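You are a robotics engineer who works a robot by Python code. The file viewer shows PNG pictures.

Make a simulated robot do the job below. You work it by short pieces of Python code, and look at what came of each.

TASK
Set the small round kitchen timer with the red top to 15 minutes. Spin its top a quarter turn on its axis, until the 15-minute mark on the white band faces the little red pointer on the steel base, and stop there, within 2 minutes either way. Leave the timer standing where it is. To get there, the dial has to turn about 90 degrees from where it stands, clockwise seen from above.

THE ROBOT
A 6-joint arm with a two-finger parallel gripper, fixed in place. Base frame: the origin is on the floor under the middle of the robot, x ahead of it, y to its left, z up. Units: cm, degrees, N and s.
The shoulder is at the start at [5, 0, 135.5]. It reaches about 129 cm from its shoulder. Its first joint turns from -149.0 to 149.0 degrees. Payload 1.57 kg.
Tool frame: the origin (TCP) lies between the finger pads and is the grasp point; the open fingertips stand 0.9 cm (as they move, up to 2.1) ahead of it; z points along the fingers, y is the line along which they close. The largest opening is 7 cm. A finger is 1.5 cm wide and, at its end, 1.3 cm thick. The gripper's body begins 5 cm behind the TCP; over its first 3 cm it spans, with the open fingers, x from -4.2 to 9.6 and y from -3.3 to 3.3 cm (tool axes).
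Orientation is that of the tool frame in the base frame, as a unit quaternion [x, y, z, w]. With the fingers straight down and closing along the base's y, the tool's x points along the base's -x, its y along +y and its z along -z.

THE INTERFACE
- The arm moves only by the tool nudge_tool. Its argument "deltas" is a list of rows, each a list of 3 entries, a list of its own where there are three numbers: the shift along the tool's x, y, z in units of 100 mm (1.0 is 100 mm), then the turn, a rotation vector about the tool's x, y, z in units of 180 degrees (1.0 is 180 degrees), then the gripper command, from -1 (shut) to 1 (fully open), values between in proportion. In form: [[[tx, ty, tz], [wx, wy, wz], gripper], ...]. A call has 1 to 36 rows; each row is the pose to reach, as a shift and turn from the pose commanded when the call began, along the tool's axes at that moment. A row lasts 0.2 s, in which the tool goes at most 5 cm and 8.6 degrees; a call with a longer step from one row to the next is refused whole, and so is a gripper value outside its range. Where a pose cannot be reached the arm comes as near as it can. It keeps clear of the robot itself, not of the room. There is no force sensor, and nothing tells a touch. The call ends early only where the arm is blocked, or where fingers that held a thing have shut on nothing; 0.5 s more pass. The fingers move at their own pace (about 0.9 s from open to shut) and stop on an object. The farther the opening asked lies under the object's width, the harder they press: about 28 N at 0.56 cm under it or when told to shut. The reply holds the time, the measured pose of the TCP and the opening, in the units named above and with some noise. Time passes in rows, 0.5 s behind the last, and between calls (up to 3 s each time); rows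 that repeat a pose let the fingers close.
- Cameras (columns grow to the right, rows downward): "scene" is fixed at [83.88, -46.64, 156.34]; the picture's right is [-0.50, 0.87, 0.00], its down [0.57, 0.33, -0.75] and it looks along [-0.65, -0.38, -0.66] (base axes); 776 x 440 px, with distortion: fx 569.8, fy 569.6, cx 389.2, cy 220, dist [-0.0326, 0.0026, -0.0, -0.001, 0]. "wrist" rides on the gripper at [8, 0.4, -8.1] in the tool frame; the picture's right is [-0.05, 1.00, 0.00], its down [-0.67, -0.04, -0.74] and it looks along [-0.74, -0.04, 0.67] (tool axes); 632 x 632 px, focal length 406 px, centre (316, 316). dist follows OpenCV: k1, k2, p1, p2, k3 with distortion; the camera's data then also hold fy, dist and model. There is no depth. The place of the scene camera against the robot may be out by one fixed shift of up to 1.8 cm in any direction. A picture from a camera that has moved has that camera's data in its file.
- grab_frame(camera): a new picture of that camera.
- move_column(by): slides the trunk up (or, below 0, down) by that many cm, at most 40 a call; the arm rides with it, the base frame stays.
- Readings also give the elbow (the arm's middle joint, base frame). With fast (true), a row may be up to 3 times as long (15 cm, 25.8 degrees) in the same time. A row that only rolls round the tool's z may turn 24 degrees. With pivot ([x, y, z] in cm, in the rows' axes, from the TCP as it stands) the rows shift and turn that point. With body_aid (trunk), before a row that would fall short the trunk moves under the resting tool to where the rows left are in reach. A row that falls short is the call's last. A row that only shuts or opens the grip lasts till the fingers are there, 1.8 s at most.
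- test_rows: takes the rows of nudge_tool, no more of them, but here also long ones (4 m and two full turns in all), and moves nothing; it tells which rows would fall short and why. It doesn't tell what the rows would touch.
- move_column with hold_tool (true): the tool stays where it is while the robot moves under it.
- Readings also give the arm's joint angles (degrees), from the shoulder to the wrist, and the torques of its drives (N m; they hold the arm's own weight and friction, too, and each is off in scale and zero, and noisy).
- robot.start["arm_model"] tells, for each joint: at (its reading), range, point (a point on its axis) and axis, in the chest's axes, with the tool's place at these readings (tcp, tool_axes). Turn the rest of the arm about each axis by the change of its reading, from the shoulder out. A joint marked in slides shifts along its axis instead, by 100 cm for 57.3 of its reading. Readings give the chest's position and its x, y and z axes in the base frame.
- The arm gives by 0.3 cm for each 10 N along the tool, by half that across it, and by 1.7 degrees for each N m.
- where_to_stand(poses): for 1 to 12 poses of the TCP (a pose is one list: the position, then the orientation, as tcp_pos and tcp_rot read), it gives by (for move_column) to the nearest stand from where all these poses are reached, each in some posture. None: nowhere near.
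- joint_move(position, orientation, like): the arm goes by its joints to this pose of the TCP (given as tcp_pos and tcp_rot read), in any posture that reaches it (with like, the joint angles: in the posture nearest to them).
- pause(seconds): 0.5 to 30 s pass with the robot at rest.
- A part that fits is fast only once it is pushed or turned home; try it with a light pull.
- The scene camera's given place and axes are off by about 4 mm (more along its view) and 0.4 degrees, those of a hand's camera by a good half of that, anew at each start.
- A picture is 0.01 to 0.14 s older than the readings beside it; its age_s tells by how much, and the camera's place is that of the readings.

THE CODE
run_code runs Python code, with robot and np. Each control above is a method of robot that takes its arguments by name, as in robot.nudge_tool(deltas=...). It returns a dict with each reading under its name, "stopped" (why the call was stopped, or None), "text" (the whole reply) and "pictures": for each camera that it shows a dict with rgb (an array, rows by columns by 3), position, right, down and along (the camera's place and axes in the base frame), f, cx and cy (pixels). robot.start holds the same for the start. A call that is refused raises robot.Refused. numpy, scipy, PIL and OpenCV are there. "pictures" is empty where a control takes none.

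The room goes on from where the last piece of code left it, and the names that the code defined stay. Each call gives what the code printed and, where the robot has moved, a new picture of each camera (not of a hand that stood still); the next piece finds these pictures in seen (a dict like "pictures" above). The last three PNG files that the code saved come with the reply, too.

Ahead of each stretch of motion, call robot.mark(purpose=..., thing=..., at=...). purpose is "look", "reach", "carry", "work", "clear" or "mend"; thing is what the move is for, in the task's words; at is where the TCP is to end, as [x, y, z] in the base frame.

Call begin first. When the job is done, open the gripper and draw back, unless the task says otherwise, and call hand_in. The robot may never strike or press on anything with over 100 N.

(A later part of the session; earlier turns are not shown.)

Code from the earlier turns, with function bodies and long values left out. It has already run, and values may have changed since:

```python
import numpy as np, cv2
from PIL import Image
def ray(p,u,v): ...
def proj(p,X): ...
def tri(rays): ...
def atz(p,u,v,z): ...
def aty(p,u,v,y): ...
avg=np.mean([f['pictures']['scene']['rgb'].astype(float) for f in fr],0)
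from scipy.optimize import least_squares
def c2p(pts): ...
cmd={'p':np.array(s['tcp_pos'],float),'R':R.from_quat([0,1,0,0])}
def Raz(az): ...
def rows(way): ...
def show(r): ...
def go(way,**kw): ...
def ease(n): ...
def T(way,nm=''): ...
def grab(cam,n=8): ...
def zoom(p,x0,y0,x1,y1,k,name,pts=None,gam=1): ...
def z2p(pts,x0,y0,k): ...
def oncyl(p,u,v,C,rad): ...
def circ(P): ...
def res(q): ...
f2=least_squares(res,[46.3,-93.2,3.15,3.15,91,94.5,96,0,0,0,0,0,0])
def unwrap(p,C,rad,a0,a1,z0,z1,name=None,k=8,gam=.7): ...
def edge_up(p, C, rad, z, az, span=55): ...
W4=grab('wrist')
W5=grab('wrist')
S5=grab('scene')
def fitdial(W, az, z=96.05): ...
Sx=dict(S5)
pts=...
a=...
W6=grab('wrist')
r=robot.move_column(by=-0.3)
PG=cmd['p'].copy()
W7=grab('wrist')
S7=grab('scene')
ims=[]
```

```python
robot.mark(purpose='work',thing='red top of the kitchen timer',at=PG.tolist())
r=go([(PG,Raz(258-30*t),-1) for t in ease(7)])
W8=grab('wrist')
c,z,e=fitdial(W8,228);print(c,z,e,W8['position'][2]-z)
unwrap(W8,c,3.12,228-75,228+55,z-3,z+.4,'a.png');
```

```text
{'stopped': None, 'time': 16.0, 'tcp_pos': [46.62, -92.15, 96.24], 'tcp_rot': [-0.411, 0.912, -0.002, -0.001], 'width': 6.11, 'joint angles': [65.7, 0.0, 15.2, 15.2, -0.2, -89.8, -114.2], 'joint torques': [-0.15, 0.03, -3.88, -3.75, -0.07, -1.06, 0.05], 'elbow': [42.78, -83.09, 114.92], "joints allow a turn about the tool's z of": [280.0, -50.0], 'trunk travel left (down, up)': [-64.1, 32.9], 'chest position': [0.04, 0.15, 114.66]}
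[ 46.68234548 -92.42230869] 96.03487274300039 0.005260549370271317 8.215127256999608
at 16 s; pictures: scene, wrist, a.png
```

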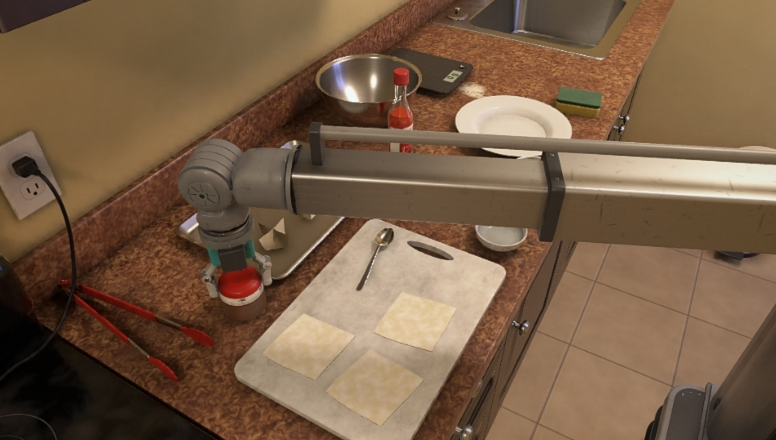

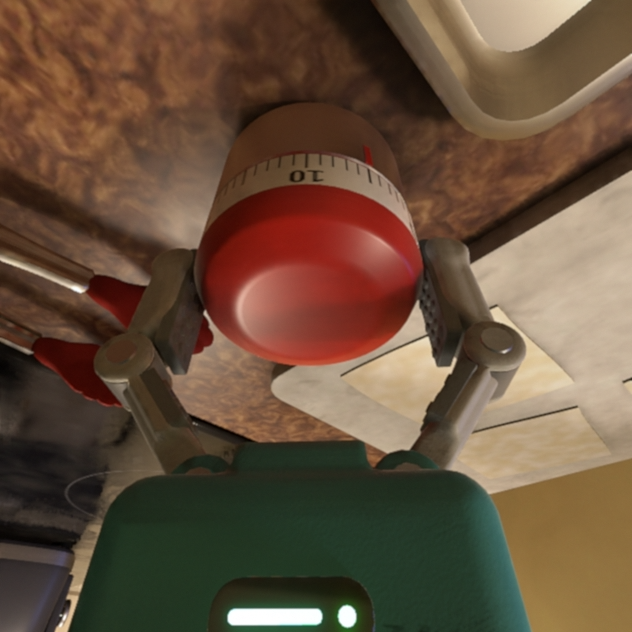

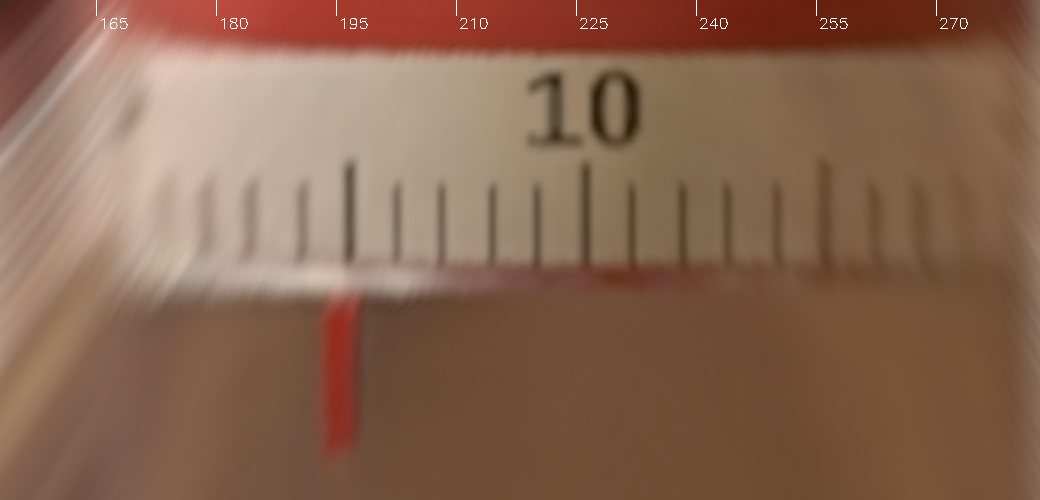

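```python
r=go([(PG,Raz(228-60.5*t),-1) for t in ease(12)])
W9=grab('wrist')
c,z,e=fitdial(W9,167.5);print(c,z,e,W9['position'][2]-z)
unwrap(W9,c,3.12,110,230,z-3,z+.4,'a.png');
```

```text
{'stopped': None, 'time': 18.7, 'tcp_pos': [46.62, -92.32, 96.16], 'tcp_rot': [0.108, 0.994, -0.003, 0.001], 'width': 6.11, 'joint angles': [65.7, 0.0, 15.2, 15.2, 0.0, -89.7, -53.3], 'joint torques': [-0.2, -0.05, -3.73, -3.6, -0.08, -0.95, 0.06], 'elbow': [42.78, -83.09, 114.92], "joints allow a turn about the tool's z of": [220.0, -120.0], 'trunk travel left (down, up)': [-64.1, 32.9], 'chest position': [-0.04, 0.11, 114.6]}
[ 46.37925082 -92.29640562] 96.17424065218135 0.008661900647915832 8.085759347818652
at 19 s; pictures: scene, wrist, a.png
```

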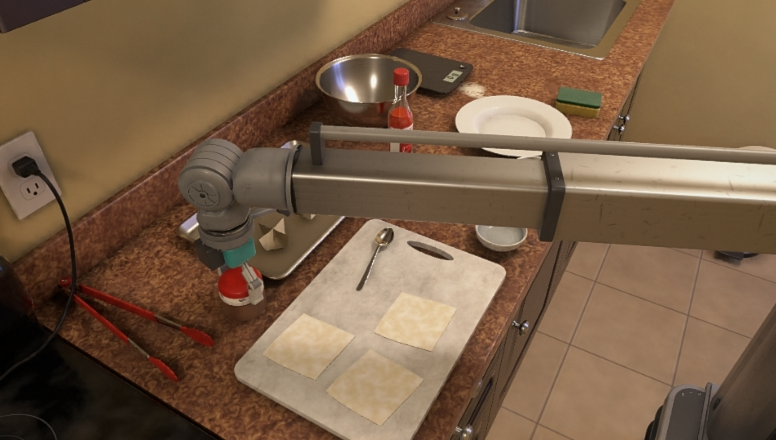

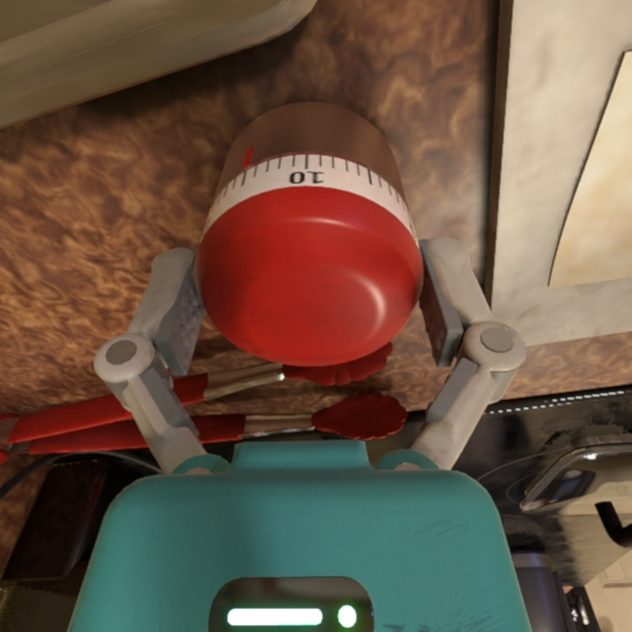

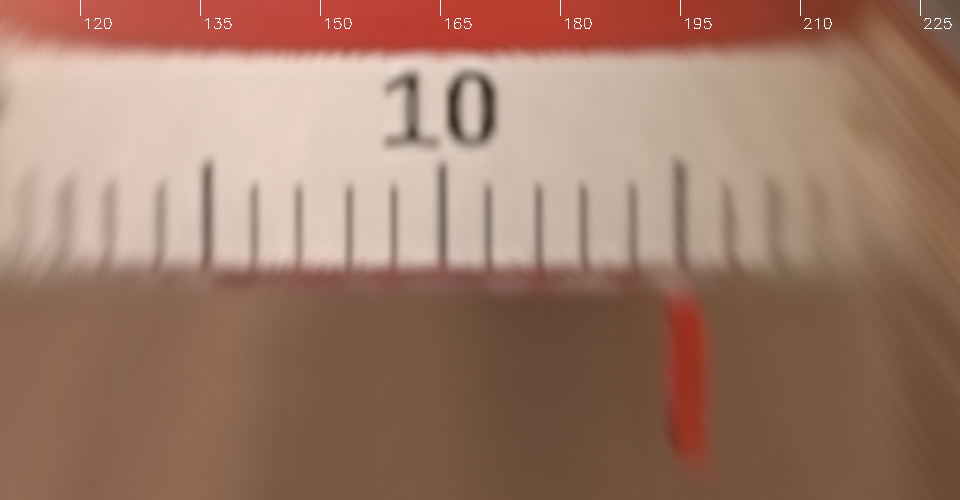

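```python
robot.mark(purpose='clear',thing='kitchen timer',at=(PG+[0,0,9]).tolist())
r=go([(PG,Raz(167.5),1)])
if r['width']>6.8:
    r=robot.move_column(by=9);show(r);cmd['p']=cmd['p']+[0,0,9]
W10=grab('wrist');S10=grab('scene')
zoom(W10,210,10,410,220,5,'a.png',gam=.8)
c=np.array([46.35,-92.35]);z=96.1
for it in range(3):
    e=edge_up(W10,c,3.1,z,165,50)
    q=least_squares(lambda q:[np.linalg.norm(atz(W10,*u,q[2])[:2]-q[:2])-3.1 for u in e],[*c,z],loss='soft_l1',f_scale=.02);c=q.x[:2];z=q.x[2]
print(c,z)
unwrap(W10,c,3.12,110,230,z-3,z+.4,'b.png')
Image.fromarray(np.hstack([avg[245:345,190:290],S10['rgb'][245:345,190:290]]).astype(np.uint8)).resize((1400,700),Image.BICUBIC).save('c.png')
```

```text
{'stopped': None, 'time': 19.4, 'tcp_pos': [46.69, -92.25, 95.97], 'tcp_rot': [0.108, 0.994, 0.001, -0.002], 'width': 6.99, 'joint angles': [65.7, 0.0, 15.2, 15.2, -0.2, -90.2, -53.3], 'joint torques': [0.05, 0.04, -0.47, -0.27, -0.01, -0.13, 0.03], 'elbow': [42.62, -83.22, 114.44], "joints allow a turn about the tool's z of": [220.0, -120.0], 'trunk travel left (down, up)': [-64.1, 32.9], 'chest position': [0.02, -0.03, 114.57]}
{'stopped': None, 'time': 21.0, 'tcp_pos': [46.65, -92.18, 105.19], 'tcp_rot': [0.108, 0.994, 0.001, -0.002], 'width': 6.99, 'joint angles': [65.7, 0.0, 15.3, 15.3, -0.1, -90.2, -53.2], 'joint torques': [-0.13, 0.03, 0.03, 0.09, -0.03, -0.05, -0.01], 'elbow': [42.59, -83.34, 123.68], 'trunk travel left (down, up)': [-73.1, 23.9], 'chest position': [0.04, -0.15, 123.61]}
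[ 46.36135562 -92.3420032 ] 96.13313270558973
at 21 s; pictures: scene, wrist, a.png, b.png, c.png
```

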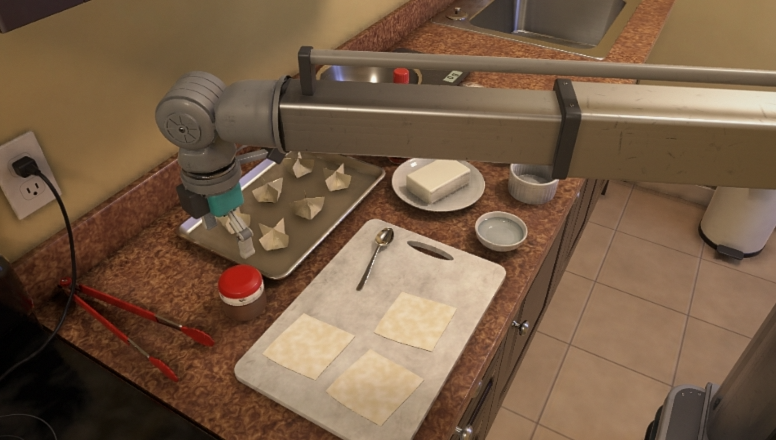

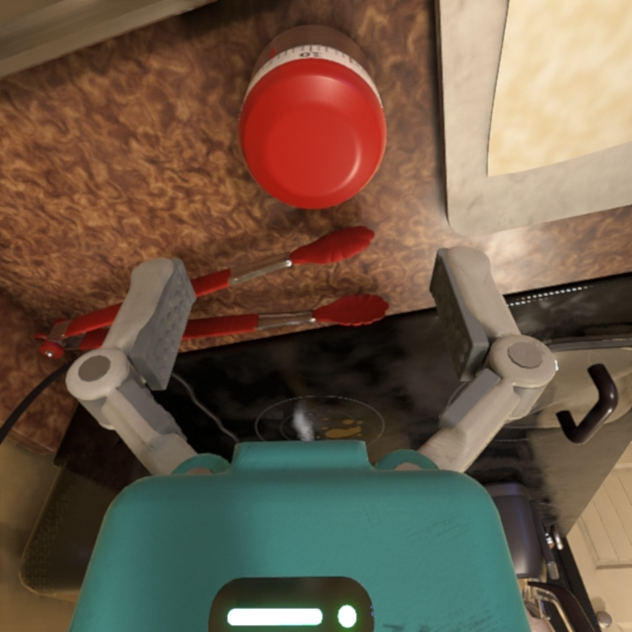

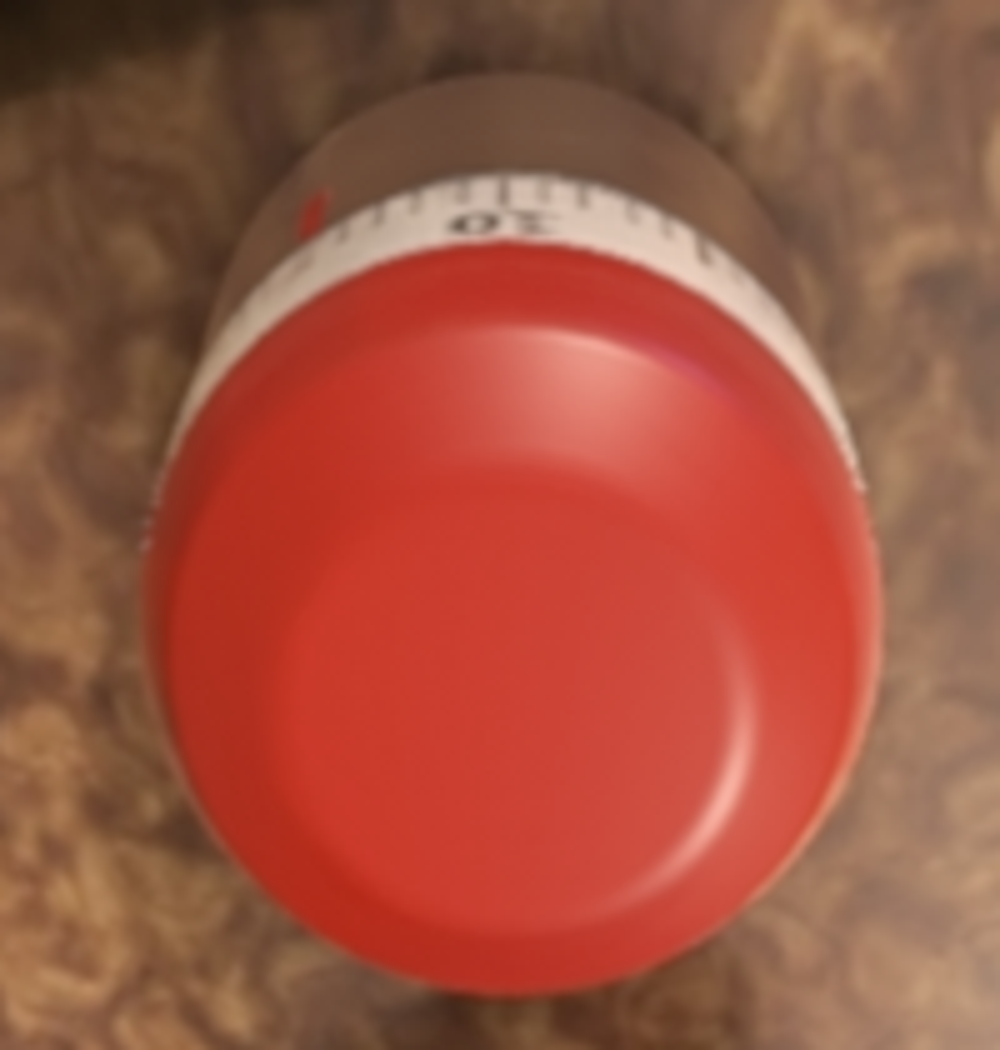

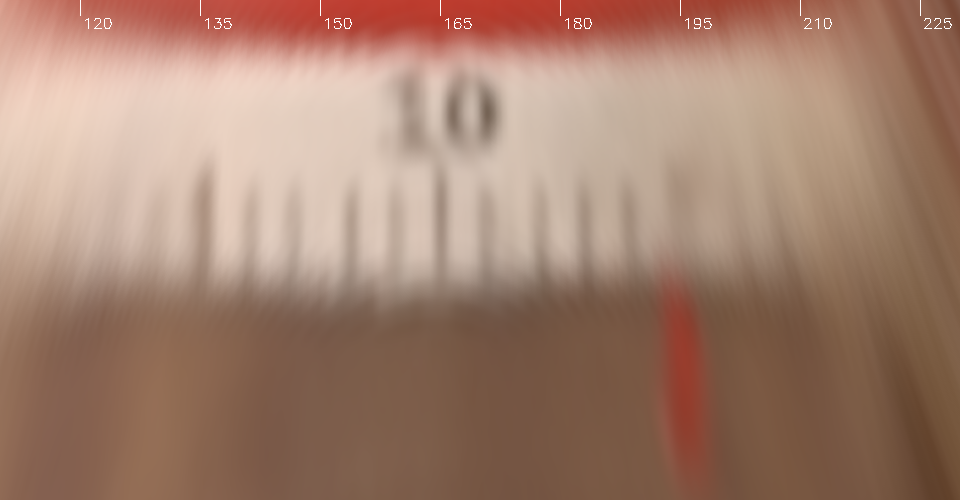

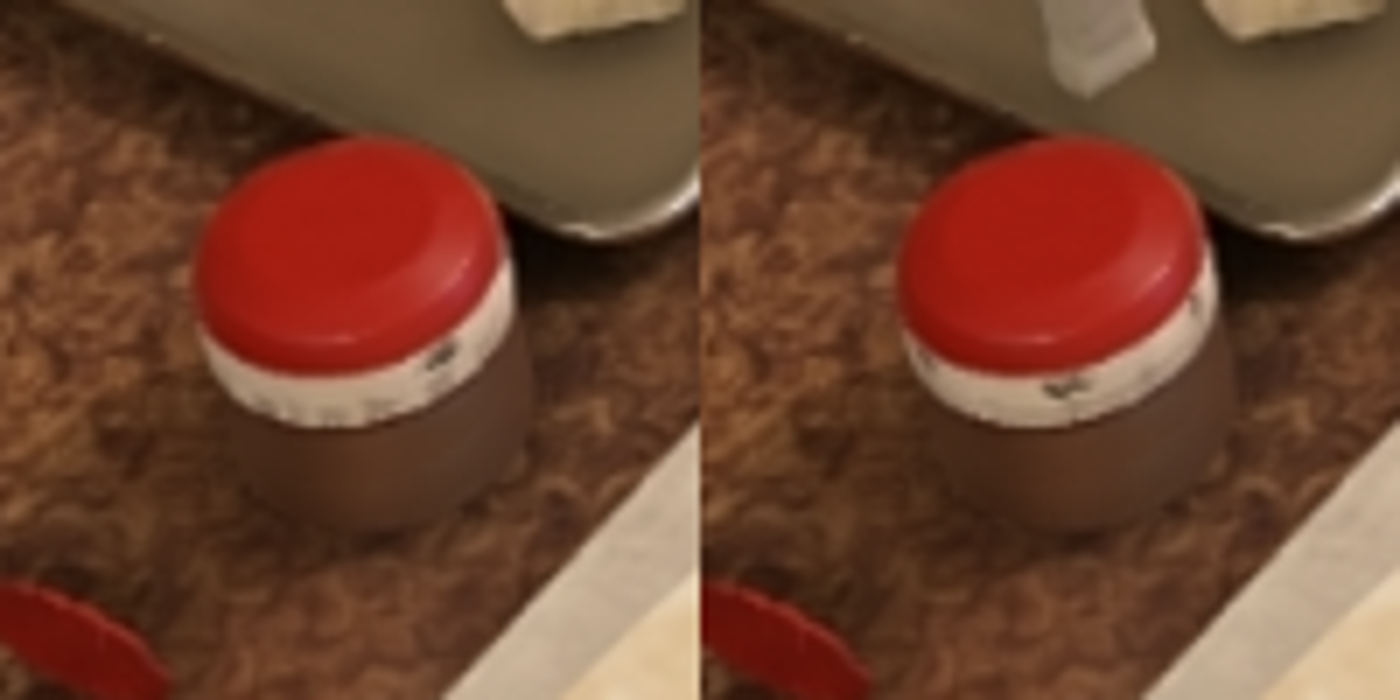

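Request:
hand_in()

```text
Handed in.
```

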